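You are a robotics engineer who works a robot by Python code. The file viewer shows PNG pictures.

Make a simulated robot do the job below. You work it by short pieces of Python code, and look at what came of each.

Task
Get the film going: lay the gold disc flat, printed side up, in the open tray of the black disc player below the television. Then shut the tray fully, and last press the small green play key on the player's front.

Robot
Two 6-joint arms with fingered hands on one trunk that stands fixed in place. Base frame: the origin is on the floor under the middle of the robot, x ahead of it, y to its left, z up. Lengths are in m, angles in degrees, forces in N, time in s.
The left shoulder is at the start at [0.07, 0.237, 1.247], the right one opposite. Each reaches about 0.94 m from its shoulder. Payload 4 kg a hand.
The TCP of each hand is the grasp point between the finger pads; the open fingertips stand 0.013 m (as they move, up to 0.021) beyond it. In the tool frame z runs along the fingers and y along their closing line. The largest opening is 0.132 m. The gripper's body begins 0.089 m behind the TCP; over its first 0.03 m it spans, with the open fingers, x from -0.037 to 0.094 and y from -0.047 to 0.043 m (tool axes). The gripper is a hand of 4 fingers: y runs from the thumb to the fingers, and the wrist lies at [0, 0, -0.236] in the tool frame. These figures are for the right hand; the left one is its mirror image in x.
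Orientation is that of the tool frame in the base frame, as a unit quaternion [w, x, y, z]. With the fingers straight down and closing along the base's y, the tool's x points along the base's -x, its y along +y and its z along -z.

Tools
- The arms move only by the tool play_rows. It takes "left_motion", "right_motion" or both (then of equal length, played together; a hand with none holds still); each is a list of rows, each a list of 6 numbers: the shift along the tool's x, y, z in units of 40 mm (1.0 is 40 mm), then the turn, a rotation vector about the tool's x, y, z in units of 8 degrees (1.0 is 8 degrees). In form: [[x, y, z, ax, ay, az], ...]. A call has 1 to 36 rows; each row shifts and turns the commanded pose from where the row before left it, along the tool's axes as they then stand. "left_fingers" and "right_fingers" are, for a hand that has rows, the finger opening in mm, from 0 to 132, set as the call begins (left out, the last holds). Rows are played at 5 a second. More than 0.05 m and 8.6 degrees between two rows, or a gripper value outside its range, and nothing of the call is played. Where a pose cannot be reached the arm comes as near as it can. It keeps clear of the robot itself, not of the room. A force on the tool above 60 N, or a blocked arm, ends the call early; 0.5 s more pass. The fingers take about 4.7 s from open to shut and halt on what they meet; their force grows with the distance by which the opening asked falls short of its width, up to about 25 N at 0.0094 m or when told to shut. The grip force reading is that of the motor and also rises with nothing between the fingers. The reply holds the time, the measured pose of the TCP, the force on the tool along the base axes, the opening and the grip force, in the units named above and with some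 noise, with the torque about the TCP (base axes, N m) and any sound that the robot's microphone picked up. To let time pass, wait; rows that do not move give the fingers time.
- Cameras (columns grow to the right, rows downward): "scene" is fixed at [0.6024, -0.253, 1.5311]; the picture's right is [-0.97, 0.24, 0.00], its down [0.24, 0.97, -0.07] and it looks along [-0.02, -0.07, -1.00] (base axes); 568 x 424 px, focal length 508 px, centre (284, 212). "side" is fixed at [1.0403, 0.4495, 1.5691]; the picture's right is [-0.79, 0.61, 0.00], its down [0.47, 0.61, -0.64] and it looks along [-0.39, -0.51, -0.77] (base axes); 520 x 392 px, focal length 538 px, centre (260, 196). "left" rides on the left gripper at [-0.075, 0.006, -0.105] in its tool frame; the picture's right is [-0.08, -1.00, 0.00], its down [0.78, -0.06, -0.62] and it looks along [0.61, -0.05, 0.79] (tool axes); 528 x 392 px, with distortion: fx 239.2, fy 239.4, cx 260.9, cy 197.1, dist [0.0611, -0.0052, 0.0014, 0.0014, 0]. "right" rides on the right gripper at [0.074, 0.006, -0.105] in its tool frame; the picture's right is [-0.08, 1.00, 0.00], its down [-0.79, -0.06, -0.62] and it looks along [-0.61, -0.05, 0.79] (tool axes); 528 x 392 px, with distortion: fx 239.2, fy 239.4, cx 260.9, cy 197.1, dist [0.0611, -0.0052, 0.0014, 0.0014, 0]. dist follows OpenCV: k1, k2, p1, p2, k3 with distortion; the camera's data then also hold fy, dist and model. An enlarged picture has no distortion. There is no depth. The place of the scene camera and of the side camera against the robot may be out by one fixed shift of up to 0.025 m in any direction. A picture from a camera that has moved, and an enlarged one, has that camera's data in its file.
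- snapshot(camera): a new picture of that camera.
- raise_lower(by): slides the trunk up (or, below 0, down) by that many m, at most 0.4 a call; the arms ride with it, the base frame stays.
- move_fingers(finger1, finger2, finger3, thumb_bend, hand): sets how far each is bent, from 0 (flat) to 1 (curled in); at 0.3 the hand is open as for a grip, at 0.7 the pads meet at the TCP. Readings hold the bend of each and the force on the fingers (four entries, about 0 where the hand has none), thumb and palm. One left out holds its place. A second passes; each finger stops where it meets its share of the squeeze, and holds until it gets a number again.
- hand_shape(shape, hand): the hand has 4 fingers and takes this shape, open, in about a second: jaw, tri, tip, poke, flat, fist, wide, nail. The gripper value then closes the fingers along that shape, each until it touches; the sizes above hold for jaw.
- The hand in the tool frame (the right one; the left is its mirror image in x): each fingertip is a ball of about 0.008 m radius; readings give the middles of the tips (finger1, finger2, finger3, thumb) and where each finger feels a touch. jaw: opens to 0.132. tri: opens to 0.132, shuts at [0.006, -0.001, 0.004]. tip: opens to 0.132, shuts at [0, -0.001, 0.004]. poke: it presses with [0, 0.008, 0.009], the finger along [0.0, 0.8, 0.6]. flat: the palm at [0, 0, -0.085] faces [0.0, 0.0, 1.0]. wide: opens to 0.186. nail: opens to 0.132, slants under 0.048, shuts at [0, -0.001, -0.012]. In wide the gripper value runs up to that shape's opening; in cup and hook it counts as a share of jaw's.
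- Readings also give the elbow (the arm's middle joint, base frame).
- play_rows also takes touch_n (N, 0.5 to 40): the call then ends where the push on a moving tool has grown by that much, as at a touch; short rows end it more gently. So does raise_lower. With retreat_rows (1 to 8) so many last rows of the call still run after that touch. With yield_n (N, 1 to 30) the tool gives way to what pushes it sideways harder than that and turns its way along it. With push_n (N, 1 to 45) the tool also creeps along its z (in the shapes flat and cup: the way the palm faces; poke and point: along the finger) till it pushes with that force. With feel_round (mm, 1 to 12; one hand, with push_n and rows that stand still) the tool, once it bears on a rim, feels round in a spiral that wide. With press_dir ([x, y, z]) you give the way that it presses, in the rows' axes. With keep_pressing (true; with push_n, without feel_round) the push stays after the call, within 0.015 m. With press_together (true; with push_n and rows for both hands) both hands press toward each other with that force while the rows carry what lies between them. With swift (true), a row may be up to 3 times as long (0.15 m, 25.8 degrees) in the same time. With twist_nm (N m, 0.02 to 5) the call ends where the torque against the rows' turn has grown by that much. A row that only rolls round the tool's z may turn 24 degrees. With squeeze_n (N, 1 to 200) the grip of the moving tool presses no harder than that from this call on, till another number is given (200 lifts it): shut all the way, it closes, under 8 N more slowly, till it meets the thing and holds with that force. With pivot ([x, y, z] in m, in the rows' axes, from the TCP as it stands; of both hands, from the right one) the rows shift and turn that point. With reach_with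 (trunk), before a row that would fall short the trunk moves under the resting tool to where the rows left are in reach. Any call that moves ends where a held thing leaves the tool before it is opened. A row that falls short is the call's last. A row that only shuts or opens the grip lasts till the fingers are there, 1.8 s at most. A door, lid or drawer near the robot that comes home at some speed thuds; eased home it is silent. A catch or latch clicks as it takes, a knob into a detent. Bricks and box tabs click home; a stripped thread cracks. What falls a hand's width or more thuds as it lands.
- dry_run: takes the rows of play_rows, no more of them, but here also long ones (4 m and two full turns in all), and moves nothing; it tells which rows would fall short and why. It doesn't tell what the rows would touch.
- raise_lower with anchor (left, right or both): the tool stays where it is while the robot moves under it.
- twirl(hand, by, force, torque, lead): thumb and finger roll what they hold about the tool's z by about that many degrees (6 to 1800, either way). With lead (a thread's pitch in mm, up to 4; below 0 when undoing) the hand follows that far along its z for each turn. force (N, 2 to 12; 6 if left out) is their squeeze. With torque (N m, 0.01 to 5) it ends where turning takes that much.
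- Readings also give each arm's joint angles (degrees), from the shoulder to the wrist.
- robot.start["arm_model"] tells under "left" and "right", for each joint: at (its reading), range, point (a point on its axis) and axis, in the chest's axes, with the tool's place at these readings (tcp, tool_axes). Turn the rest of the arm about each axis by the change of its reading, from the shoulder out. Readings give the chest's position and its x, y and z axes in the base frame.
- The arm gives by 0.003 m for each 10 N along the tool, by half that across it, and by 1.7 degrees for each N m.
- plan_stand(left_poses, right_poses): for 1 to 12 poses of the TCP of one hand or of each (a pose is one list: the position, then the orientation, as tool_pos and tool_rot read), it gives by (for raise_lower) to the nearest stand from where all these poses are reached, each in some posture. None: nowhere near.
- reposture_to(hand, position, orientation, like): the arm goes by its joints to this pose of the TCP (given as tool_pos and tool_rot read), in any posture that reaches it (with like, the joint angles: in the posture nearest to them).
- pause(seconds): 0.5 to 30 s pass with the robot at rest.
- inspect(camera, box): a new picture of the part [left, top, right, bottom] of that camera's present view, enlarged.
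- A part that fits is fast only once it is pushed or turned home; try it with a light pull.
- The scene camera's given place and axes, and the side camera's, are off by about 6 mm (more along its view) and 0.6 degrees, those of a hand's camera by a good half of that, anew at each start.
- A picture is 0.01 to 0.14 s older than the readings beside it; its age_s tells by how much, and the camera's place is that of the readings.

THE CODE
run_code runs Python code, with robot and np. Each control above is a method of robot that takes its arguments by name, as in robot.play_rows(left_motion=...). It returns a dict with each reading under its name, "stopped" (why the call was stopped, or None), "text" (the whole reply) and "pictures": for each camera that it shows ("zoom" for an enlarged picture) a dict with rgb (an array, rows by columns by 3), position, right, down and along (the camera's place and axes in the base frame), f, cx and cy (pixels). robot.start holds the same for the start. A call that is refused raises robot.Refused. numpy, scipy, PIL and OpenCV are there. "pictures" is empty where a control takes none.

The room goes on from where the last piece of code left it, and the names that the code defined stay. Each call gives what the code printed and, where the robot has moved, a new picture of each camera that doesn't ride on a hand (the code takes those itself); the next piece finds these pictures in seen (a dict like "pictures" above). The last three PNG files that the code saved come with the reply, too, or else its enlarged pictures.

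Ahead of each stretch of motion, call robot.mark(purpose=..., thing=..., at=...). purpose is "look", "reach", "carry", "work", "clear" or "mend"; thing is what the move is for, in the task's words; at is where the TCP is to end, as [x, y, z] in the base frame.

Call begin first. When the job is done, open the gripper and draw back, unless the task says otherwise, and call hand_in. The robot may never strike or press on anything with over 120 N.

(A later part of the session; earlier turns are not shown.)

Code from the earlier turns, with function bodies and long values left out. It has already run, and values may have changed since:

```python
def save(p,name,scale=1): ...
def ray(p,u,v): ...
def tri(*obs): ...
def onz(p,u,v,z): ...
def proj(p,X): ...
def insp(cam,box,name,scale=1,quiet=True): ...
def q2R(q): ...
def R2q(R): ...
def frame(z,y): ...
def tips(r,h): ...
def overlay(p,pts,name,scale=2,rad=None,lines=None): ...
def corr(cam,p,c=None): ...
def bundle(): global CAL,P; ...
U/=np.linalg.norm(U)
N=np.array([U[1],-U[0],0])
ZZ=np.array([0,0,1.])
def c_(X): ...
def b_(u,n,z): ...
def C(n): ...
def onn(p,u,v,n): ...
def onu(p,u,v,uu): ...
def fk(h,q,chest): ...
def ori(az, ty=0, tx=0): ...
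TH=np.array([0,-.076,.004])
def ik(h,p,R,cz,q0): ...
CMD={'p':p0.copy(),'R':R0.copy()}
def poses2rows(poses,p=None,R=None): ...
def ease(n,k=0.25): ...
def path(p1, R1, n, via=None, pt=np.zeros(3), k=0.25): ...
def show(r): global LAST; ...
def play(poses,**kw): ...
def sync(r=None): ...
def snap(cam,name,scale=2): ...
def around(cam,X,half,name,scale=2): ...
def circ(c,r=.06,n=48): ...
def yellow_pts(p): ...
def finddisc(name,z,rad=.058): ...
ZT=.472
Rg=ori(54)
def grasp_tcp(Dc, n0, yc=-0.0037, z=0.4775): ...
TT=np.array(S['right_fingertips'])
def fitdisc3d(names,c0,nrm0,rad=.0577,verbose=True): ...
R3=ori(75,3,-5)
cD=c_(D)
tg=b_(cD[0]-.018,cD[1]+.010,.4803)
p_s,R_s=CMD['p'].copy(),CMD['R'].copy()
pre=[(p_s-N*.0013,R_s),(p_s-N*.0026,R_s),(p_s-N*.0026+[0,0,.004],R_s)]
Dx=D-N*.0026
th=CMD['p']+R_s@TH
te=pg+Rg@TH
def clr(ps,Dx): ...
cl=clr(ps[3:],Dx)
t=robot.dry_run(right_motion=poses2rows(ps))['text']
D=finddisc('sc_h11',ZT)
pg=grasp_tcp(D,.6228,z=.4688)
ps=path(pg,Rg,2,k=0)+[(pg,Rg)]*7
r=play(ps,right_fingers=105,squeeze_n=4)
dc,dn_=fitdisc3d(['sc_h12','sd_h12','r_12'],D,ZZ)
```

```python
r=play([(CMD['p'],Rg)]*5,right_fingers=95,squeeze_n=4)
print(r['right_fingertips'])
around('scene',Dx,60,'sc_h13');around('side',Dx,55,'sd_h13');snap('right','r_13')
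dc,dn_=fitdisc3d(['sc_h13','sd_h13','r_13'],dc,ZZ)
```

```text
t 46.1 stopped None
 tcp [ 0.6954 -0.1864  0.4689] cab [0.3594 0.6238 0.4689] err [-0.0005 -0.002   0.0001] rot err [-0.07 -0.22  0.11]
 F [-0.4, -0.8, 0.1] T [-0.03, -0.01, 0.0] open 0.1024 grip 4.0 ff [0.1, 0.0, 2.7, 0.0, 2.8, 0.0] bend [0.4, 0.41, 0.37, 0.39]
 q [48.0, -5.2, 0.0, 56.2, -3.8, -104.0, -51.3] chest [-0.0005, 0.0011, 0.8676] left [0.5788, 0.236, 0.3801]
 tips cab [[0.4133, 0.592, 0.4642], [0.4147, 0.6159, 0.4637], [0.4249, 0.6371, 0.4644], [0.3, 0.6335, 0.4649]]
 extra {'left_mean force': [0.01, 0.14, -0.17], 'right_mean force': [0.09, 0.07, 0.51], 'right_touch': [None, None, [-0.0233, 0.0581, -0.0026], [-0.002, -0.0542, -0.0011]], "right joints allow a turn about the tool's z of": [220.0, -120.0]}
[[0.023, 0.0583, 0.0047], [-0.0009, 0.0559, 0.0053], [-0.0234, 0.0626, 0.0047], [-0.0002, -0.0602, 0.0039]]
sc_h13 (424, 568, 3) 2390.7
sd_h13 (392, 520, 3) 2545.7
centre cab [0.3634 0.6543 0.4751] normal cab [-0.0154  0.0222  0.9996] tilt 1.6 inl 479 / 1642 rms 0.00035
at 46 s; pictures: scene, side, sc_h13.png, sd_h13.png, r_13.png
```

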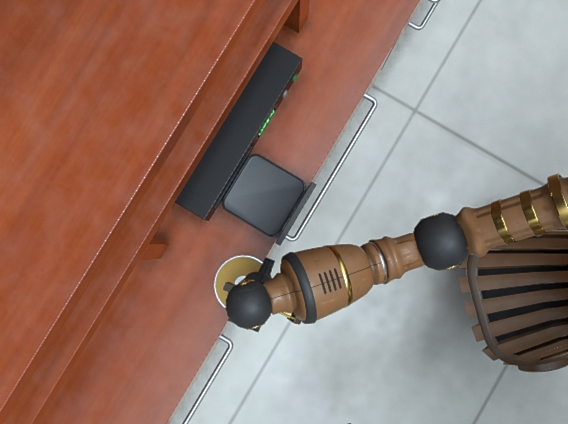

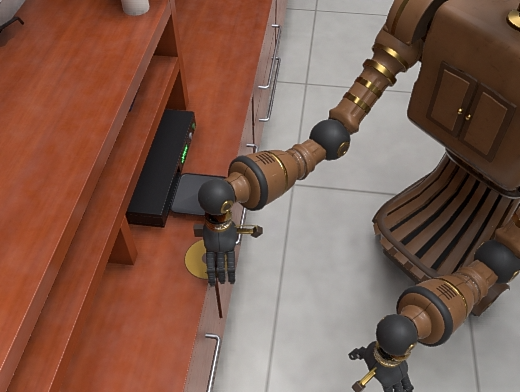

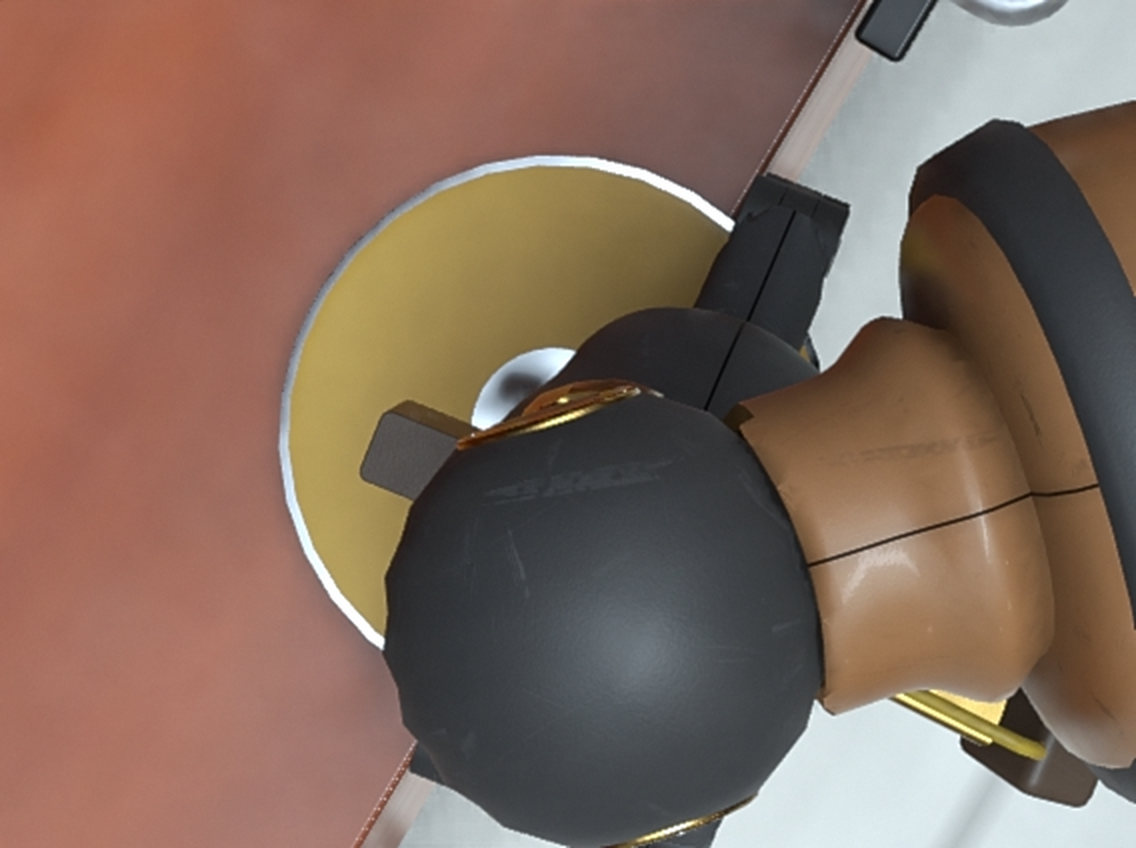

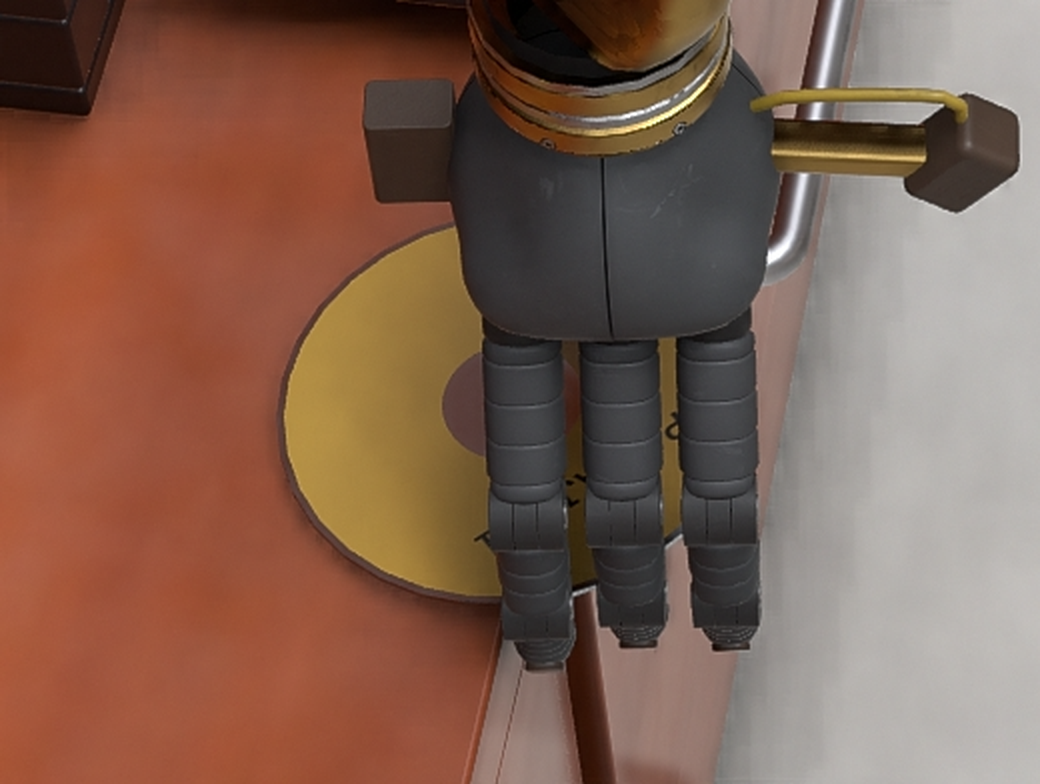

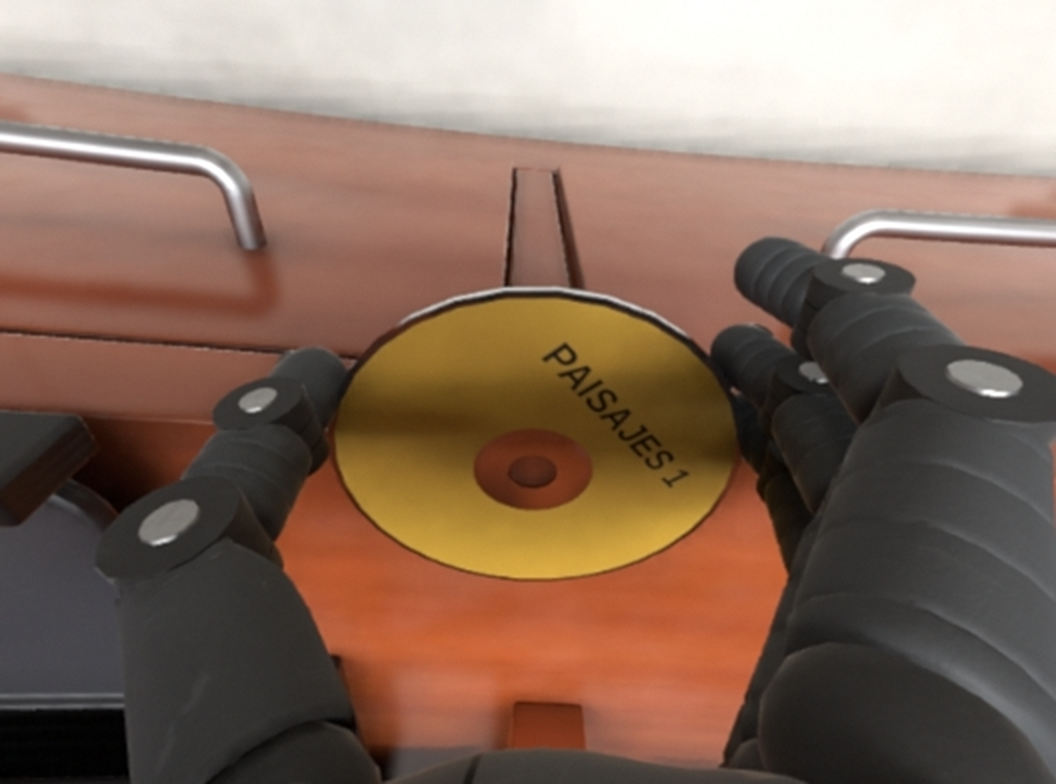

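```python
r=play([(CMD['p'],Rg)]*5,right_fingers=90,squeeze_n=7)
print(r['right_fingertips'])
around('scene',Dx,60,'sc_h14');around('side',Dx,55,'sd_h14');snap('right','r_14')
dc,dn_=fitdisc3d(['sc_h14','sd_h14','r_14'],dc,ZZ)
insp('right',[325,150,415,230],'r_14f',2)
```

```text
t 47.6 stopped None
 tcp [ 0.6954 -0.1863  0.4689] cab [0.3594 0.6238 0.4689] err [-0.0005 -0.0019  0.0001] rot err [-0.07 -0.22  0.25]
 F [-0.6, 1.3, 0.5] T [-0.03, -0.01, 0.06] open 0.0845 grip 0.0 ff [0.0, 0.1, 0.5, 0.0, 0.0, 0.1] bend [0.44, 0.44, 0.44, 0.45]
 q [48.0, -5.2, 0.0, 56.2, -3.8, -104.0, -51.3] chest [-0.0005, 0.0011, 0.8676] left [0.5788, 0.236, 0.3801]
 tips cab [[0.406, 0.5932, 0.464], [0.409, 0.6159, 0.4623], [0.4132, 0.6387, 0.464], [0.3099, 0.6319, 0.4639]]
 extra {'left_mean force': [0.0, -0.13, -0.24], 'right_mean force': [-0.3, -0.15, 0.02], 'right_touch': [None, None, [-0.0298, 0.0502, 0.0033], None], "right joints allow a turn about the tool's z of": [220.0, -120.0]}
[[0.0228, 0.0508, 0.0049], [-0.0001, 0.0502, 0.0067], [-0.0233, 0.0507, 0.0051], [-0.0001, -0.0502, 0.0049]]
sc_h14 (424, 568, 3) 2390.7
sd_h14 (392, 520, 3) 2545.7
centre cab [0.3561 0.6377 0.483 ] normal cab [-0.0567 -0.1996  0.9782] tilt 12.0 inl 144 / 1757 rms 0.00045
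r_14f (393, 528, 3) 1183.1
at 48 s; pictures: scene, side, sd_h14.png, r_14.png, r_14f.png
```

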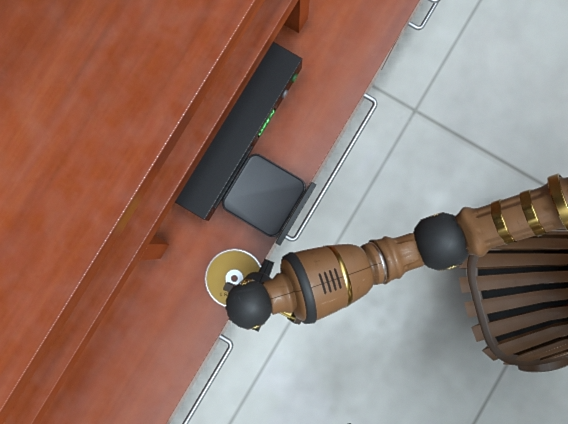

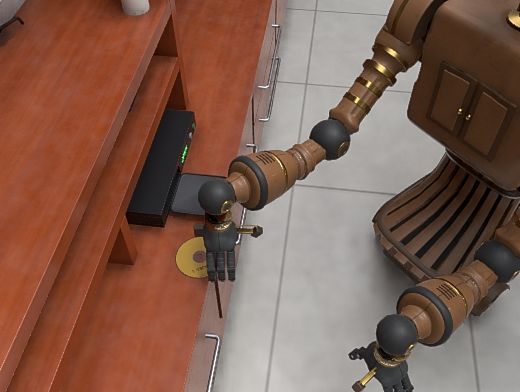

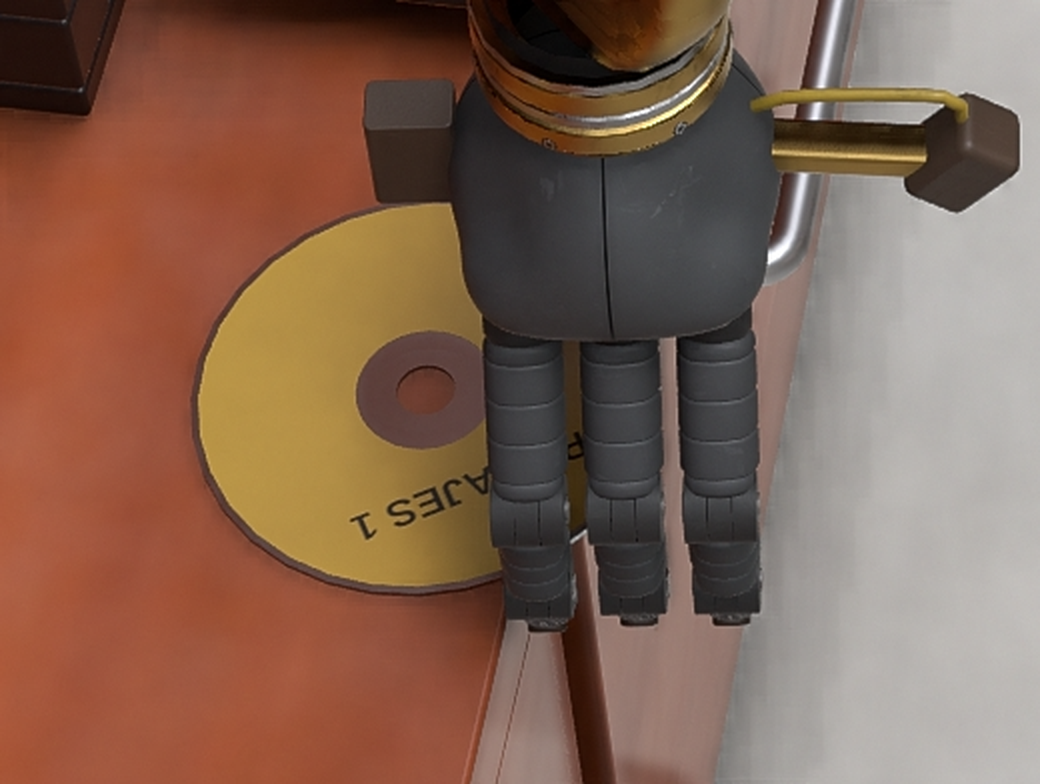

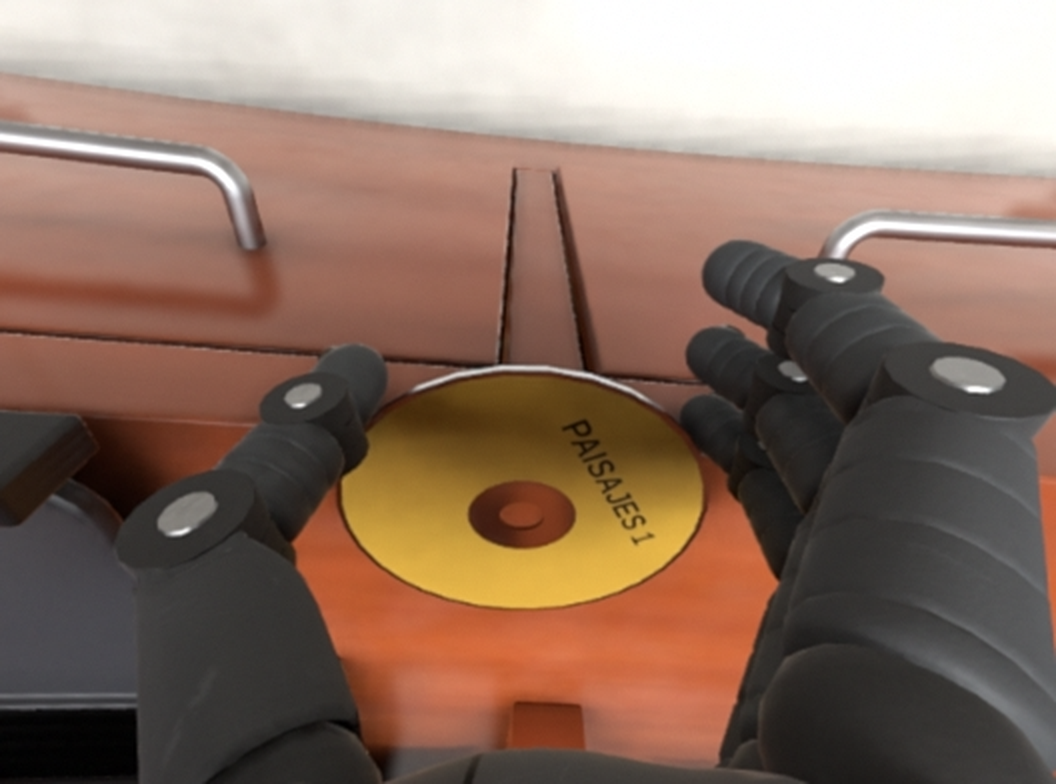

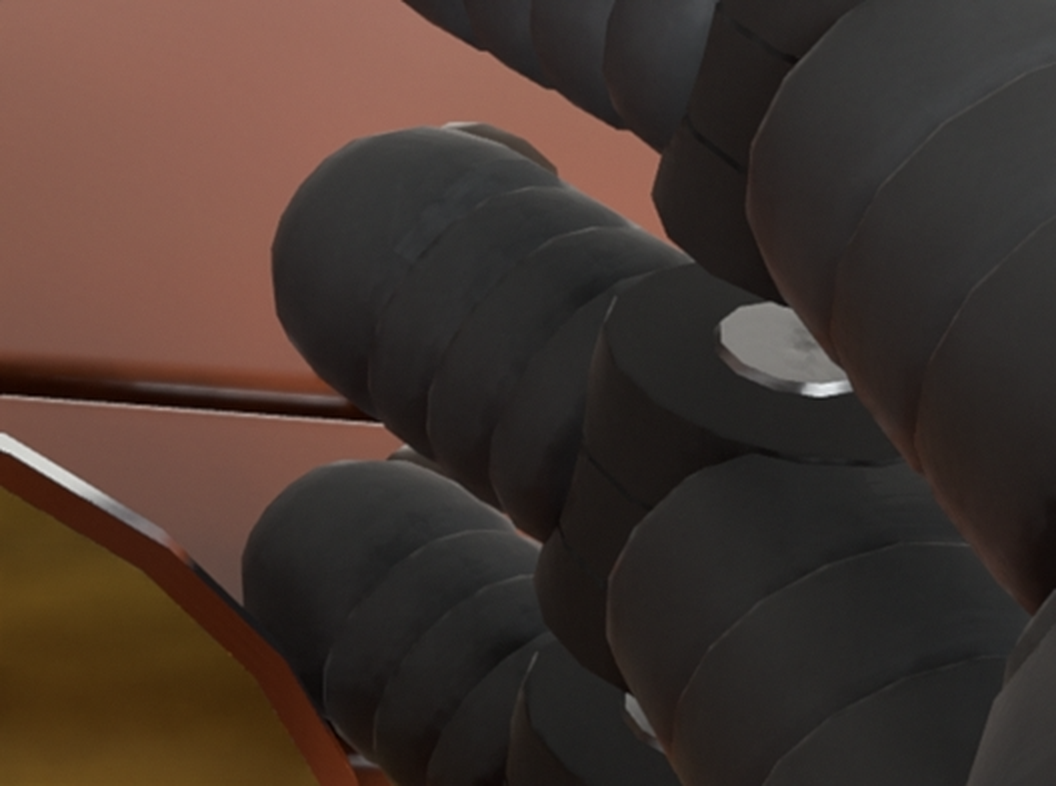

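```python
D=finddisc('sc_h14',ZT);finddisc('sd_h14',ZT);finddisc('r_14',ZT)
sync()
def hori(pitch,yaw=0,up=-1):
    a,b=np.radians(pitch),np.radians(yaw);f=N*np.cos(b)+U*np.sin(b)
    return frame(f*np.cos(a)-ZZ*np.sin(a),up*ZZ)
def track(ps,cz=.8676,q=None,every=1):
    q=LAST['right_joint angles'] if q is None else q
    for i,(p,R) in enumerate(ps):
        q,e,pts=ik('right',p,R,cz,q)
        if i%every==0 or i==len(ps)-1: print('  ',i,q.round(0),round(e,4),'elbow',pts[3].round(2),'wrist cab',c_(pts[5]).round(2))
    return q
cD=c_(D)
for up in(-1,1):
    print('up',up);sync()
    q=None
    for p,R in [(b_(cD[0],.612,.472),hori(0,0,up)),(b_(.184,.668,.54),hori(25,0,up)),(b_(.184,.60,.505),hori(40,0,up)),(b_(.184,.765,.505),hori(40,0,up)),(b_(-.056,.765,.505),hori(40,0,up))]:
        ps=path(p,R,16);q=track(ps,q=q,every=5);CMD['p'],CMD['R']=ps[-1];print()
sync()
```

```text
sc_h14 disc cab [0.3616 0.6779 0.472 ] r 0.0568 n 235
sd_h14 disc cab [0.3611 0.6778 0.472 ] r 0.0575 n 174
r_14 disc cab [0.3622 0.6795 0.472 ] r 0.0577 n 195
up -1
   0 [  48.   -6.    0.   56.   -6. -104.  -53.] 0.0 elbow [ 0.36 -0.2   0.65] wrist cab [0.36 0.62 0.71]
   5 [ 42. -18.   0.  57. -47. -95. -71.] 0.0 elbow [ 0.32 -0.12  0.64] wrist cab [0.42 0.51 0.67]
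   10 [ 32. -23.   0.  52. -88. -75. -78.] 0.0235 elbow [ 0.27 -0.1   0.6 ] wrist cab [0.42 0.43 0.55]
   15 [  18.  -23.    0.   57. -121.  -58.  -76.] 0.0056 elbow [ 0.21 -0.1   0.56] wrist cab [0.36 0.38 0.47]

   0 [  18.  -23.    0.   59. -120.  -57.  -77.] 0.0057 elbow [ 0.2  -0.1   0.56] wrist cab [0.36 0.38 0.47]
   5 [   9.  -23.    0.   83.  -99.  -49. -101.] 0.0 elbow [ 0.15 -0.1   0.55] wrist cab [0.3  0.4  0.53]
   10 [   5.  -18.    0.  102.  -70.  -53. -127.] 0.0 elbow [ 0.13 -0.13  0.53] wrist cab [0.23 0.43 0.6 ]
   15 [   5.  -10.    0.  111.  -52.  -64. -139.] 0.0 elbow [ 0.13 -0.17  0.52] wrist cab [0.18 0.45 0.64]

   0 [   5.  -10.    0.  112.  -52.  -65. -139.] 0.0 elbow [ 0.13 -0.17  0.52] wrist cab [0.18 0.45 0.64]
   5 [   4.  -13.    0.  114.  -50.  -68. -142.] 0.0 elbow [ 0.12 -0.16  0.52] wrist cab [0.18 0.44 0.65]
   10 [   2.  -16.    0.  116.  -49.  -72. -145.] 0.0 elbow [ 0.12 -0.14  0.52] wrist cab [0.18 0.43 0.65]
   15 [   2.  -18.    0.  117.  -48.  -75. -147.] 0.0 elbow [ 0.11 -0.13  0.53] wrist cab [0.18 0.42 0.66]

   0 [   2.  -17.    0.  117.  -47.  -75. -147.] 0.0 elbow [ 0.11 -0.13  0.53] wrist cab [0.18 0.42 0.66]
   5 [   8.   -6.    0.  111.  -39.  -79. -143.] 0.0 elbow [ 0.15 -0.2   0.52] wrist cab [0.18 0.48 0.66]
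   10 [  15.    3.    0.  102.  -31.  -79. -140.] 0.0 elbow [ 0.19 -0.25  0.53] wrist cab [0.18 0.54 0.66]
   15 [  20.    7.    0.   95.  -27.  -77. -138.] 0.0 elbow [ 0.22 -0.28  0.54] wrist cab [0.18 0.58 0.66]

   0 [  19.    8.    0.   96.  -26.  -77. -138.] 0.0 elbow [ 0.22 -0.29  0.54] wrist cab [0.18 0.58 0.66]
   5 [  10.   20.    0.  105.  -15.  -80. -134.] 0.0 elbow [ 0.16 -0.36  0.54] wrist cab [0.1  0.58 0.66]
   10 [  -3.   41.    0.  112.   -0.  -77. -121.] 0.0 elbow [ 0.09 -0.47  0.6 ] wrist cab [0.01 0.58 0.66]
   15 [ -18.   64.    0.  115.   10.  -69. -100.] 0.0 elbow [ 0.05 -0.56  0.71] wrist cab [-0.06  0.58  0.66]

up 1
   0 [  46.   -5.    0.   60.   -4. -103.  -50.] 0.0 elbow [ 0.35 -0.2   0.64] wrist cab [0.35 0.62 0.71]
   5 [ 23. -11.   0.  91. -16. -79. -28.] 0.0 elbow [ 0.24 -0.17  0.56] wrist cab [0.28 0.51 0.66]
   10 [  9. -23.   0.  87. -68. -39.  31.] 0.0 elbow [ 0.15 -0.1   0.55] wrist cab [0.29 0.4  0.55]
   15 [  18.  -23.    0.   57. -121.  -58.  104.] 0.0056 elbow [ 0.21 -0.1   0.56] wrist cab [0.36 0.38 0.47]

   0 [  18.  -23.    0.   59. -120.  -57.  103.] 0.0056 elbow [ 0.2  -0.1   0.56] wrist cab [0.36 0.38 0.47]
   5 [  9. -23.   0.  83. -99. -49.  79.] 0.0 elbow [ 0.15 -0.1   0.55] wrist cab [0.3  0.4  0.53]
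   10 [  5. -18.   0. 102. -70. -53.  53.] 0.0 elbow [ 0.13 -0.13  0.53] wrist cab [0.23 0.43 0.6 ]
   15 [  5. -10.   0. 111. -52. -64.  41.] 0.0 elbow [ 0.13 -0.17  0.52] wrist cab [0.18 0.45 0.64]

   0 [  5. -10.   0. 112. -52. -65.  41.] 0.0 elbow [ 0.13 -0.17  0.52] wrist cab [0.18 0.45 0.64]
   5 [  3. -13.   0. 114. -50. -68.  38.] 0.0 elbow [ 0.12 -0.16  0.52] wrist cab [0.18 0.44 0.65]
   10 [  2. -16.   0. 116. -49. -72.  35.] 0.0 elbow [ 0.12 -0.14  0.52] wrist cab [0.18 0.43 0.65]
   15 [  2. -18.   0. 117. -48. -75.  33.] 0.0 elbow [ 0.11 -0.13  0.53] wrist cab [0.18 0.42 0.66]

   0 [  2. -17.   0. 117. -47. -75.  33.] 0.0 elbow [ 0.11 -0.13  0.53] wrist cab [0.18 0.42 0.66]
   5 [  8.  -6.   0. 111. -39. -79.  37.] 0.0 elbow [ 0.15 -0.2   0.52] wrist cab [0.18 0.48 0.66]
   10 [ 15.   3.   0. 102. -31. -79.  40.] 0.0 elbow [ 0.19 -0.25  0.53] wrist cab [0.18 0.54 0.66]
   15 [ 20.   7.   0.  95. -27. -77.  42.] 0.0 elbow [ 0.22 -0.28  0.54] wrist cab [0.18 0.58 0.66]

   0 [ 19.   8.   0.  96. -26. -77.  42.] 0.0 elbow [ 0.22 -0.29  0.54] wrist cab [0.18 0.58 0.66]
   5 [ 10.  20.   0. 105. -15. -80.  46.] 0.0 elbow [ 0.16 -0.36  0.54] wrist cab [0.1  0.58 0.66]
   10 [ -3.  41.   0. 112.  -0. -77.  59.] 0.0 elbow [ 0.09 -0.47  0.6 ] wrist cab [0.01 0.58 0.66]
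   15 [-18.  64.   0. 115.  10. -69.  80.] 0.0 elbow [ 0.05 -0.56  0.71] wrist cab [-0.06  0.58  0.66]
at 48 s; pictures: none, as the robot has not moved
```

```python
sync();p_s,R_s=CMD['p'].copy(),CMD['R'].copy()
for yaw in (0,4,8):
    Rh=hori(0,yaw,-1)
    pe=D-Rh[:,2]*(.0485+.005+.0004*yaw);pe[2]=.472
    ps=path(pe-Rh[:,2]*.018,Rh,22,via=[b_(.34,.575,.47),b_(.30,.57,.472)])+[(pe,Rh)]
    print(yaw,robot.dry_run(right_motion=poses2rows(ps))['text']);track(ps,every=3)
```

```text
0 right hand would fall short: row 7, 8, 9, 10, 11, 12, 13, 14, 15, 16, 17, 18, 19, 20, 21 (row 7: the arm would meet the robot's body; short by 0.005 m and 6.0 degrees; no clear posture reaches the last pose from here; with reach_with the robot looks for a place from which the rows are in reach)
right fingertips at the last pose, as now bent (base frame): [[0.684, -0.204, 0.422], [0.701, -0.189, 0.423], [0.717, -0.172, 0.422], [0.701, -0.188, 0.523]]
   0 [  47.   -6.    0.   57.   -5. -104.  -52.] 0.0 elbow [ 0.35 -0.2   0.65] wrist cab [0.36 0.62 0.71]
   3 [  44.  -11.    0.   62.  -19. -105.  -59.] 0.0 elbow [ 0.34 -0.17  0.64] wrist cab [0.38 0.57 0.7 ]
   6 [  37.  -18.    0.   68.  -42. -101.  -71.] 0.0 elbow [ 0.3  -0.12  0.62] wrist cab [0.4  0.5  0.68]
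   9 [ 32. -23.   0.  69. -60. -93. -80.] 0.0106 elbow [ 0.27 -0.1   0.6 ] wrist cab [0.4  0.45 0.65]
   12 [ 29. -23.   0.  65. -73. -84. -84.] 0.0396 elbow [ 0.26 -0.1   0.6 ] wrist cab [0.4  0.44 0.6 ]
   15 [ 23. -23.   0.  59. -96. -69. -79.] 0.0457 elbow [ 0.23 -0.1   0.58] wrist cab [0.38 0.41 0.52]
   18 [  19.  -23.    0.   58. -116.  -61.  -74.] 0.0243 elbow [ 0.21 -0.1   0.57] wrist cab [0.36 0.38 0.47]
   21 [  18.  -23.    0.   57. -122.  -58.  -74.] 0.0098 elbow [ 0.2  -0.1   0.56] wrist cab [0.36 0.38 0.46]
   22 [  19.  -23.    0.   57. -119.  -58.  -77.] 0.0 elbow [ 0.21 -0.1   0.57] wrist cab [0.36 0.39 0.47]
4 right hand would fall short: row 7, 8, 9, 10, 11, 12, 13, 14, 15, 16, 17, 18, 19, 20, 21 (row 7: the arm would meet the robot's body; short by 0.005 m and 6.0 degrees; no clear posture reaches the last pose from here; with reach_with the robot looks for a place from which the rows are in reach)
right fingertips at the last pose, as now bent (base frame): [[0.682, -0.207, 0.422], [0.698, -0.19, 0.422], [0.712, -0.172, 0.421], [0.697, -0.19, 0.522]]
   0 [  47.   -6.    0.   57.   -5. -104.  -52.] 0.0 elbow [ 0.35 -0.2   0.65] wrist cab [0.36 0.62 0.71]
   3 [  44.  -11.    0.   63.  -19. -105.  -60.] 0.0 elbow [ 0.34 -0.17  0.63] wrist cab [0.38 0.57 0.7 ]
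   6 [  36.  -18.    0.   69.  -42. -100.  -72.] 0.0 elbow [ 0.3  -0.12  0.61] wrist cab [0.39 0.5  0.68]
   9 [ 30. -23.   0.  71. -60. -91. -82.] 0.013 elbow [ 0.26 -0.1   0.6 ] wrist cab [0.39 0.45 0.65]
   12 [ 26. -23.   0.  69. -72. -80. -87.] 0.0422 elbow [ 0.25 -0.1   0.59] wrist cab [0.39 0.44 0.6 ]
   15 [ 18. -23.   0.  67. -96. -62. -82.] 0.0462 elbow [ 0.2  -0.1   0.56] wrist cab [0.36 0.4  0.52]
   18 [  14.  -23.    0.   65. -116.  -54.  -76.] 0.0224 elbow [ 0.18 -0.1   0.56] wrist cab [0.34 0.38 0.47]
   21 [  14.  -23.    0.   64. -122.  -51.  -76.] 0.0073 elbow [ 0.18 -0.1   0.55] wrist cab [0.34 0.37 0.47]
   22 [  16.  -22.    0.   63. -119.  -52.  -78.] 0.0 elbow [ 0.19 -0.1   0.56] wrist cab [0.34 0.39 0.47]
8 right hand would fall short: row 7, 8, 9, 10, 11, 12, 13, 14, 15, 16, 17, 18, 19, 20, 21 (row 7: the arm would meet the robot's body; short by 0.006 m and 7.0 degrees; no clear posture reaches the last pose from here; with reach_with the robot looks for a place from which the rows are in reach)
right fingertips at the last pose, as now bent (base frame): [[0.68, -0.21, 0.421], [0.694, -0.192, 0.422], [0.707, -0.173, 0.421], [0.694, -0.192, 0.522]]
   0 [  47.   -6.    0.   57.   -5. -104.  -52.] 0.0 elbow [ 0.35 -0.2   0.65] wrist cab [0.36 0.62 0.71]
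   3 [  43.  -11.    0.   63.  -20. -105.  -60.] 0.0 elbow [ 0.33 -0.17  0.63] wrist cab [0.38 0.57 0.7 ]
   6 [  36.  -19.    0.   71.  -43. -100.  -74.] 0.0 elbow [ 0.29 -0.12  0.61] wrist cab [0.39 0.5  0.68]
   9 [ 29. -23.   0.  74. -59. -90. -84.] 0.015 elbow [ 0.26 -0.1   0.59] wrist cab [0.39 0.45 0.65]
   12 [ 23. -23.   0.  74. -71. -76. -91.] 0.0439 elbow [ 0.23 -0.1   0.58] wrist cab [0.37 0.44 0.6 ]
   15 [ 14. -23.   0.  73. -95. -55. -85.] 0.0449 elbow [ 0.18 -0.1   0.56] wrist cab [0.33 0.4  0.52]
   18 [  10.  -23.    0.   71. -116.  -47.  -78.] 0.0189 elbow [ 0.16 -0.1   0.55] wrist cab [0.32 0.38 0.48]
   21 [  10.  -23.    0.   70. -122.  -45.  -78.] 0.0031 elbow [ 0.16 -0.1   0.55] wrist cab [0.32 0.37 0.47]
   22 [  12.  -22.    0.   68. -119.  -45.  -79.] 0.0 elbow [ 0.17 -0.1   0.55] wrist cab [0.32 0.39 0.47]
at 48 s; pictures: scene, side
```

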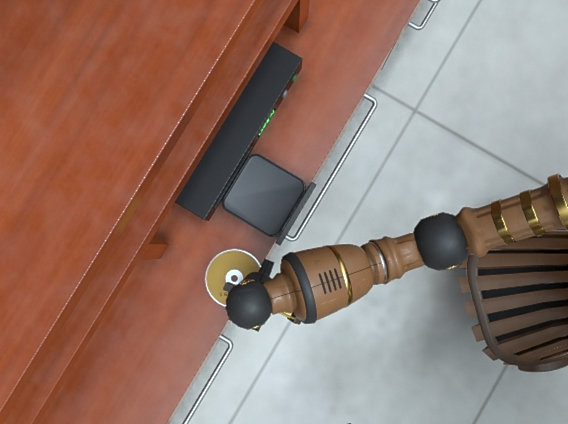

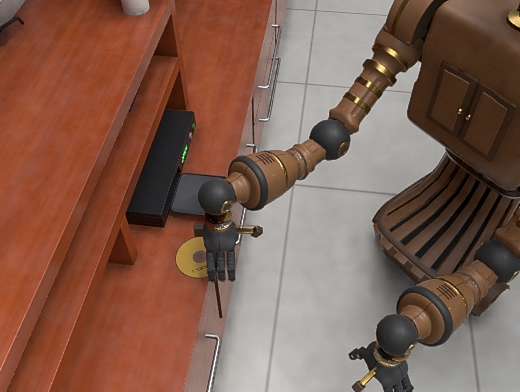

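```python
sync()
CL={'p':np.array(LAST['left_tool_pos']),'R':q2R(LAST['left_tool_rot'])}
def lpath(*a,**k):
    sv=dict(CMD);CMD.update(CL);out=path(*a,**k);CMD.update(sv);return out
def lrows(ps): return poses2rows(ps,CL['p'],CL['R'])
def ltrack(ps,cz=.8676,q=None,every=1):
    q=LAST['left_joint angles'] if q is None else q
    for i,(p,R) in enumerate(ps):
        q,e,pts=ik('left',p,R,cz,q)
        if i%every==0 or i==len(ps)-1: print('  ',i,q.round(0),round(e,4),'elbow',pts[3].round(2),'wrist cab',c_(pts[5]).round(2))
    return q
Rh=hori(0,0,-1)
psl=lpath(b_(cD[0],.595,.472),Rh,24,via=[b_(.47,.38,.42),b_(cD[0],.52,.472)],k=.3)
q=ltrack(psl,every=4)
Rpark=ori(62,40,5)
psr=path(b_(-.01,.585,.56),Rpark,18,via=[b_(.36,.56,.49),b_(.30,.57,.60)],k=.3);psr+=[psr[-1]]*6
track(psr,every=4)
print([round(float(np.linalg.norm(a[0]-b[0])),2) for a,b in zip(psl,psr)])
TR=np.array(LAST['right_fingertips'])
for p,R in psr[:14]: print([c_(w).round(3).tolist() for w in (TR@R.T+p)[2:]])
print(robot.dry_run(left_motion=lrows(psl),right_motion=poses2rows(psr))['text'])
fut=[psl[-1],(b_(cD[0],.626,.472),Rh),(b_(cD[0],.64,.56),Rh),(b_(.184,.66,.58),hori(15)),(b_(.184,.668,.54),hori(25)),(b_(.184,.64,.53),hori(42)),(b_(.184,.56,.55),hori(42))]
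ltrack(fut,q=q)
print(robot.dry_run(left_motion=lrows(psl+fut),right_motion=poses2rows(psr+[psr[-1]]*len(fut)))['text'])
```

```text
0 [  23.   -0.    0.   83.    1. -106.   91.] 0.0 elbow [0.24 0.23 0.55] wrist cab [0.57 0.24 0.62]
   4 [  22.   -3.    0.   87.    8. -103.   98.] 0.0 elbow [0.23 0.22 0.55] wrist cab [0.55 0.25 0.63]
   8 [ 18. -10.   0.  91.  17. -93. 107.] 0.0 elbow [0.21 0.18 0.54] wrist cab [0.51 0.26 0.62]
   12 [ 14. -17.   0.  90.  25. -75. 111.] 0.0 elbow [0.18 0.13 0.54] wrist cab [0.45 0.28 0.6 ]
   16 [ 11. -23.   0.  82.  39. -54. 104.] 0.0006 elbow [0.17 0.1  0.55] wrist cab [0.41 0.31 0.55]
   20 [ 15. -23.   0.  65.  71. -39.  81.] 0.0112 elbow [0.19 0.1  0.56] wrist cab [0.39 0.35 0.48]
   23 [ 18. -23.   0.  57.  87. -37.  68.] 0.012 elbow [0.2  0.1  0.56] wrist cab [0.38 0.36 0.46]
   0 [  47.   -5.    0.   58.   -4. -104.  -51.] 0.0 elbow [ 0.35 -0.2   0.65] wrist cab [0.36 0.62 0.71]
   4 [  38.  -10.    0.   78.  -13. -107.  -55.] 0.0 elbow [ 0.31 -0.17  0.61] wrist cab [0.34 0.56 0.73]
   8 [  26.  -13.    0.  103.  -22. -110.  -64.] 0.0 elbow [ 0.25 -0.16  0.57] wrist cab [0.26 0.5  0.76]
   12 [  11.    4.    0.  131.   -8. -112.  -64.] 0.0 elbow [ 0.17 -0.26  0.52] wrist cab [0.11 0.46 0.77]
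   16 [-30.  90.   0. 144.  24. -73.  11.] 0.0158 elbow [ 0.1  -0.59  0.85] wrist cab [-0.03  0.45  0.74]
   20 [-32.  90.   0. 144.  22. -75.  12.] 0.0255 elbow [ 0.1  -0.59  0.85] wrist cab [-0.03  0.44  0.73]
   23 [-32.  90.   0. 144.  22. -75.  12.] 0.0255 elbow [ 0.1  -0.59  0.85] wrist cab [-0.03  0.44  0.73]
[0.44, 0.42, 0.41, 0.38, 0.36, 0.34, 0.32, 0.3, 0.29, 0.28, 0.28, 0.29, 0.31, 0.33, 0.35, 0.37, 0.39, 0.39, 0.39, 0.38, 0.38, 0.38, 0.38, 0.38]
[[0.413, 0.635, 0.466], [0.31, 0.629, 0.465]]
[[0.413, 0.63, 0.469], [0.31, 0.624, 0.467]]
[[0.412, 0.623, 0.474], [0.309, 0.617, 0.471]]
[[0.409, 0.615, 0.482], [0.306, 0.61, 0.477]]
[[0.404, 0.606, 0.493], [0.3, 0.602, 0.487]]
[[0.395, 0.599, 0.505], [0.292, 0.596, 0.497]]
[[0.382, 0.594, 0.518], [0.279, 0.592, 0.508]]
[[0.366, 0.59, 0.531], [0.263, 0.589, 0.519]]
[[0.346, 0.587, 0.543], [0.243, 0.587, 0.53]]
[[0.32, 0.585, 0.555], [0.218, 0.587, 0.54]]
[[0.29, 0.585, 0.565], [0.188, 0.588, 0.548]]
[[0.254, 0.585, 0.573], [0.152, 0.59, 0.555]]
[[0.212, 0.586, 0.579], [0.111, 0.592, 0.559]]
[[0.165, 0.587, 0.582], [0.064, 0.595, 0.561]]
left hand would fall short: row 10, 11, 12, 13, 14, 15, 16, 17, 18, 19 (row 10: the arm would meet the robot's body; short by 0.026 m and 5.0 degrees; no clear posture reaches the last pose from here; with reach_with the robot looks for a place from which the rows are in reach)
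right hand would fall short: row 9, 10, 11 (row 9: the arm would meet the robot's body; short by 0.023 m and 3.0 degrees; the last pose is in reach with the trunk moved by 0.1 m; with reach_with the robot looks for a place from which the rows are in reach)
left fingertips at the last pose, as now bent (base frame): [[0.696, -0.151, 0.399], [0.68, -0.167, 0.399], [0.664, -0.184, 0.399], [0.679, -0.167, 0.549]]
right fingertips at the last pose, as now bent (base frame): [[0.418, -0.365, 0.547], [0.433, -0.376, 0.56], [0.448, -0.384, 0.576], [0.385, -0.463, 0.552]]
   0 [ 18. -23.   0.  57.  87. -37.  68.] 0.012 elbow [0.2  0.1  0.56] wrist cab [0.38 0.36 0.46]
   1 [ 25. -23.   0.  45.  95. -35.  59.] 0.0144 elbow [0.24 0.1  0.58] wrist cab [0.38 0.39 0.46]
   2 [ 28. -23.   0.  55.  80. -41.  79.] 0.0398 elbow [0.25 0.1  0.59] wrist cab [0.42 0.4  0.54]
   3 [ 51. -23.   0.  14.  91. -56.  67.] 0.1693 elbow [0.35 0.1  0.69] wrist cab [0.42 0.47 0.53]
   4 [ 52. -23.   0.  14.  80. -53.  80.] 0.1678 elbow [0.35 0.1  0.69] wrist cab [0.42 0.47 0.53]
   5 [ 57. -23.   0.  14.  57. -59. 110.] 0.1786 elbow [0.37 0.1  0.72] wrist cab [0.44 0.49 0.59]
   6 [ 61. -23.   0.  14.  50. -71. 119.] 0.1986 elbow [0.37 0.1  0.73] wrist cab [0.45 0.5  0.63]
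left hand would fall short: row 10, 11, 12, 13, 14, 15, 16, 17, 18, 19, 20, 21, 22, 23, 24, 25, 26, 27, 28, 29, 30, 31 (row 10: the arm would meet the robot's body; short by 0.028 m and 6.0 degrees; no clear posture reaches the last pose from here; with reach_with the robot looks for a place from which the rows are in reach)
right hand would fall short: row 9, 10, 11, 12, 13, 14, 16, 17, 18, 19, 20, 21, 22, 23, 24, 25, 26, 27, 28, 29, 30, 31 (row 9: the arm would meet the robot's body; short by 0.023 m and 3.0 degrees; the last pose is in reach with the trunk moved by 0.1 m; with reach_with the robot looks for a place from which the rows are in reach)
left fingertips at the last pose, as now bent (base frame): [[0.51, -0.216, 0.493], [0.494, -0.232, 0.493], [0.477, -0.248, 0.493], [0.564, -0.303, 0.605]]
right fingertips at the last pose, as now bent (base frame): [[0.418, -0.365, 0.547], [0.433, -0.376, 0.56], [0.448, -0.384, 0.576], [0.385, -0.463, 0.552]]
at 48 s; pictures: scene, side
```

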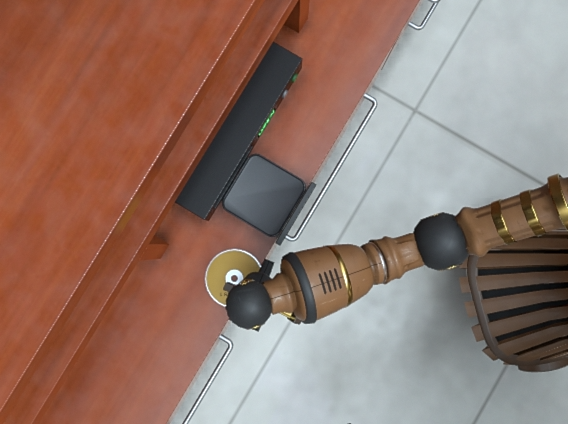

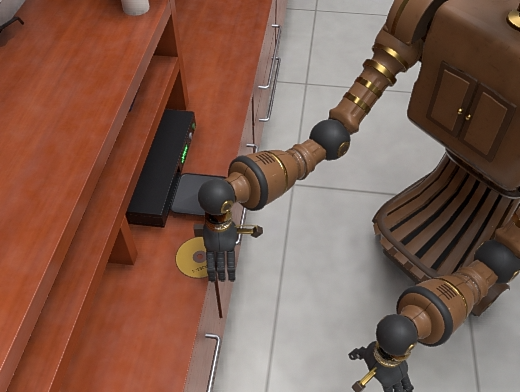

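```python
sync();p_s,R_s=CMD['p'].copy(),CMD['R'].copy()
PT=np.array([0,-.001,.0045])
for yaw in (35,40,45):
    Rh=hori(0,yaw,1)
    pin=b_(cD[0]-.014,.630,.472)
    pre=[(p_s-N*.012,R_s),(p_s-N*.028,R_s)]
    CMD['p']=pre[-1][0]
    ps=pre+path(pin-Rh[:,2]*.03,Rh,20,via=[b_(.325,.575,.475)],pt=PT)+[(pin-Rh@PT,Rh)]
    sync()
    fut=[(pin+[0,0,.02]-Rh@PT,Rh),(b_(.33,.645,.56),hori(5,yaw+5,1)),(b_(.25,.68,.58),hori(12,70,1)),(b_(.135,.70,.56),hori(20,95,1)),(b_(.135,.70,.53),hori(22,95,1)),(b_(.115,.70,.51),hori(40,95,1))]
    print(yaw,robot.dry_run(right_motion=poses2rows(ps+fut))['text']);q=track(ps,every=4);track(fut,q=q)
```

```text
35 right hand would fall short: row 17, 18, 19, 20, 21, 22, 23, 24, 25 (row 17: the arm would meet the robot's body; short by 0.002 m and 6.0 degrees; another posture of the arm reaches the last pose; with reach_with the robot looks for a place from which the rows are in reach)
right fingertips at the last pose, as now bent (base frame): [[0.581, -0.369, 0.546], [0.599, -0.384, 0.545], [0.617, -0.399, 0.546], [0.557, -0.434, 0.469]]
   0 [  46.   -6.    0.   59.   -4. -105.  -51.] 0.0 elbow [ 0.35 -0.2   0.64] wrist cab [0.36 0.61 0.71]
   4 [  37.   -7.    0.   75.   -4. -105.  -47.] 0.0 elbow [ 0.31 -0.19  0.6 ] wrist cab [0.32 0.58 0.7 ]
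   8 [ 21.  -6.   0.  98.   1. -89. -37.] 0.0 elbow [ 0.23 -0.2   0.55] wrist cab [0.24 0.53 0.68]
   12 [  6.  -7.   0. 107.   1. -61. -27.] 0.0 elbow [ 0.14 -0.19  0.52] wrist cab [0.18 0.47 0.62]
   16 [ -3. -10.   0. 103.  -8. -26. -11.] 0.0 elbow [ 0.08 -0.17  0.51] wrist cab [0.17 0.43 0.54]
   20 [  -3.  -12.    0.   92. -103.   -9.   90.] 0.0 elbow [ 0.08 -0.16  0.52] wrist cab [0.19 0.41 0.48]
   22 [   2.  -11.    0.   86. -113.  -11.  102.] 0.0 elbow [ 0.11 -0.17  0.52] wrist cab [0.21 0.43 0.47]
   0 [  2. -12.   0.  89. -96. -10.  85.] 0.0 elbow [ 0.11 -0.16  0.52] wrist cab [0.21 0.43 0.49]
   1 [  3.  -6.   0. 104. -16. -22.   9.] 0.0 elbow [ 0.12 -0.2   0.51] wrist cab [0.18 0.46 0.58]
   2 [  2.  33.   0. 105.  67. -31. -33.] 0.0 elbow [ 0.11 -0.43  0.57] wrist cab [0.03 0.6  0.63]
   3 [  2.  54.   0.  87. 120. -55. -76.] 0.0 elbow [ 0.11 -0.53  0.66] wrist cab [-0.09  0.72  0.64]
   4 [  3.  51.   0.  84. 115. -57. -76.] 0.0 elbow [ 0.11 -0.52  0.64] wrist cab [-0.08  0.72  0.62]
   5 [  4.  53.   0.  89.  94. -64. -59.] 0.0 elbow [ 0.12 -0.52  0.66] wrist cab [-0.07  0.72  0.66]
40 every row is in reach
right fingertips at the last pose, as now bent (base frame): [[0.582, -0.369, 0.546], [0.599, -0.384, 0.545], [0.617, -0.399, 0.546], [0.557, -0.434, 0.469]]
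   0 [  46.   -6.    0.   59.   -4. -105.  -51.] 0.0 elbow [ 0.35 -0.2   0.64] wrist cab [0.36 0.61 0.71]
   4 [  37.   -7.    0.   75.   -3. -105.  -48.] 0.0 elbow [ 0.31 -0.19  0.6 ] wrist cab [0.32 0.58 0.7 ]
   8 [ 21.  -5.   0.  97.   4. -90. -38.] 0.0 elbow [ 0.23 -0.21  0.55] wrist cab [0.24 0.53 0.68]
   12 [  6.  -4.   0. 107.   6. -62. -28.] 0.0 elbow [ 0.14 -0.21  0.52] wrist cab [0.18 0.48 0.62]
   16 [ -3.  -7.   0. 104.   3. -27. -18.] 0.0 elbow [ 0.08 -0.19  0.51] wrist cab [0.16 0.44 0.54]
   20 [ -4.  -9.   0.  93. -89.  -4.  80.] 0.0 elbow [ 0.08 -0.18  0.51] wrist cab [0.17 0.42 0.48]
   22 [   1.   -8.    0.   87. -116.   -6.  108.] 0.0 elbow [ 0.11 -0.19  0.51] wrist cab [0.19 0.45 0.47]
   0 [  1.  -9.   0.  90. -80.  -5.  72.] 0.0 elbow [ 0.11 -0.18  0.51] wrist cab [0.19 0.45 0.49]
   1 [  3.  -3.   0. 104.  -1. -22.  -2.] 0.0 elbow [ 0.12 -0.22  0.51] wrist cab [0.16 0.48 0.58]
   2 [  2.  33.   0. 105.  67. -31. -33.] 0.0 elbow [ 0.11 -0.43  0.57] wrist cab [0.03 0.6  0.63]
   3 [  2.  54.   0.  87. 120. -55. -76.] 0.0 elbow [ 0.11 -0.53  0.66] wrist cab [-0.09  0.72  0.64]
   4 [  3.  51.   0.  84. 115. -57. -76.] 0.0 elbow [ 0.11 -0.52  0.64] wrist cab [-0.08  0.72  0.62]
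   5 [  4.  53.   0.  89.  94. -64. -59.] 0.0 elbow [ 0.12 -0.52  0.66] wrist cab [-0.07  0.72  0.66]
45 every row is in reach
right fingertips at the last pose, as now bent (base frame): [[0.581, -0.369, 0.546], [0.599, -0.384, 0.545], [0.616, -0.399, 0.546], [0.557, -0.434, 0.469]]
   0 [  46.   -6.    0.   59.   -4. -105.  -51.] 0.0 elbow [ 0.35 -0.2   0.64] wrist cab [0.36 0.61 0.71]
   4 [  37.   -7.    0.   75.   -3. -105.  -48.] 0.0 elbow [ 0.31 -0.2   0.6 ] wrist cab [0.32 0.58 0.7 ]
   8 [ 21.  -4.   0.  97.   6. -90. -38.] 0.0 elbow [ 0.23 -0.21  0.55] wrist cab [0.23 0.54 0.68]
   12 [  7.  -2.   0. 107.  11. -63. -30.] 0.0 elbow [ 0.14 -0.23  0.52] wrist cab [0.17 0.49 0.62]
   16 [ -3.  -3.   0. 104.  13. -29. -24.] 0.0 elbow [ 0.08 -0.22  0.51] wrist cab [0.14 0.46 0.54]
   20 [ -4.  -5.   0.  94.  36.  -2. -42.] 0.0 elbow [ 0.08 -0.2   0.51] wrist cab [0.15 0.44 0.48]
   22 [   1.   -5.    0.   88.  164.   -1. -169.] 0.0014 elbow [ 0.11 -0.2   0.51] wrist cab [0.18 0.46 0.47]
   0 [   1.   -6.    0.   91.  164.    2. -170.] 0.0017 elbow [ 0.11 -0.2   0.51] wrist cab [0.18 0.46 0.49]
   1 [   2.   -6.    0.  102.  164.   16. -171.] 0.0334 elbow [ 0.12 -0.2   0.51] wrist cab [0.18 0.47 0.57]
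   2 [  2.  33.   0. 105.  67. -31. -33.] 0.0 elbow [ 0.11 -0.43  0.57] wrist cab [0.03 0.6  0.63]
   3 [  2.  54.   0.  87. 120. -55. -76.] 0.0 elbow [ 0.11 -0.53  0.66] wrist cab [-0.09  0.72  0.64]
   4 [  3.  51.   0.  84. 115. -57. -76.] 0.0 elbow [ 0.11 -0.52  0.64] wrist cab [-0.08  0.72  0.62]
   5 [  4.  53.   0.  89.  94. -64. -59.] 0.0 elbow [ 0.12 -0.52  0.66] wrist cab [-0.07  0.72  0.66]
at 48 s; pictures: scene, side
```

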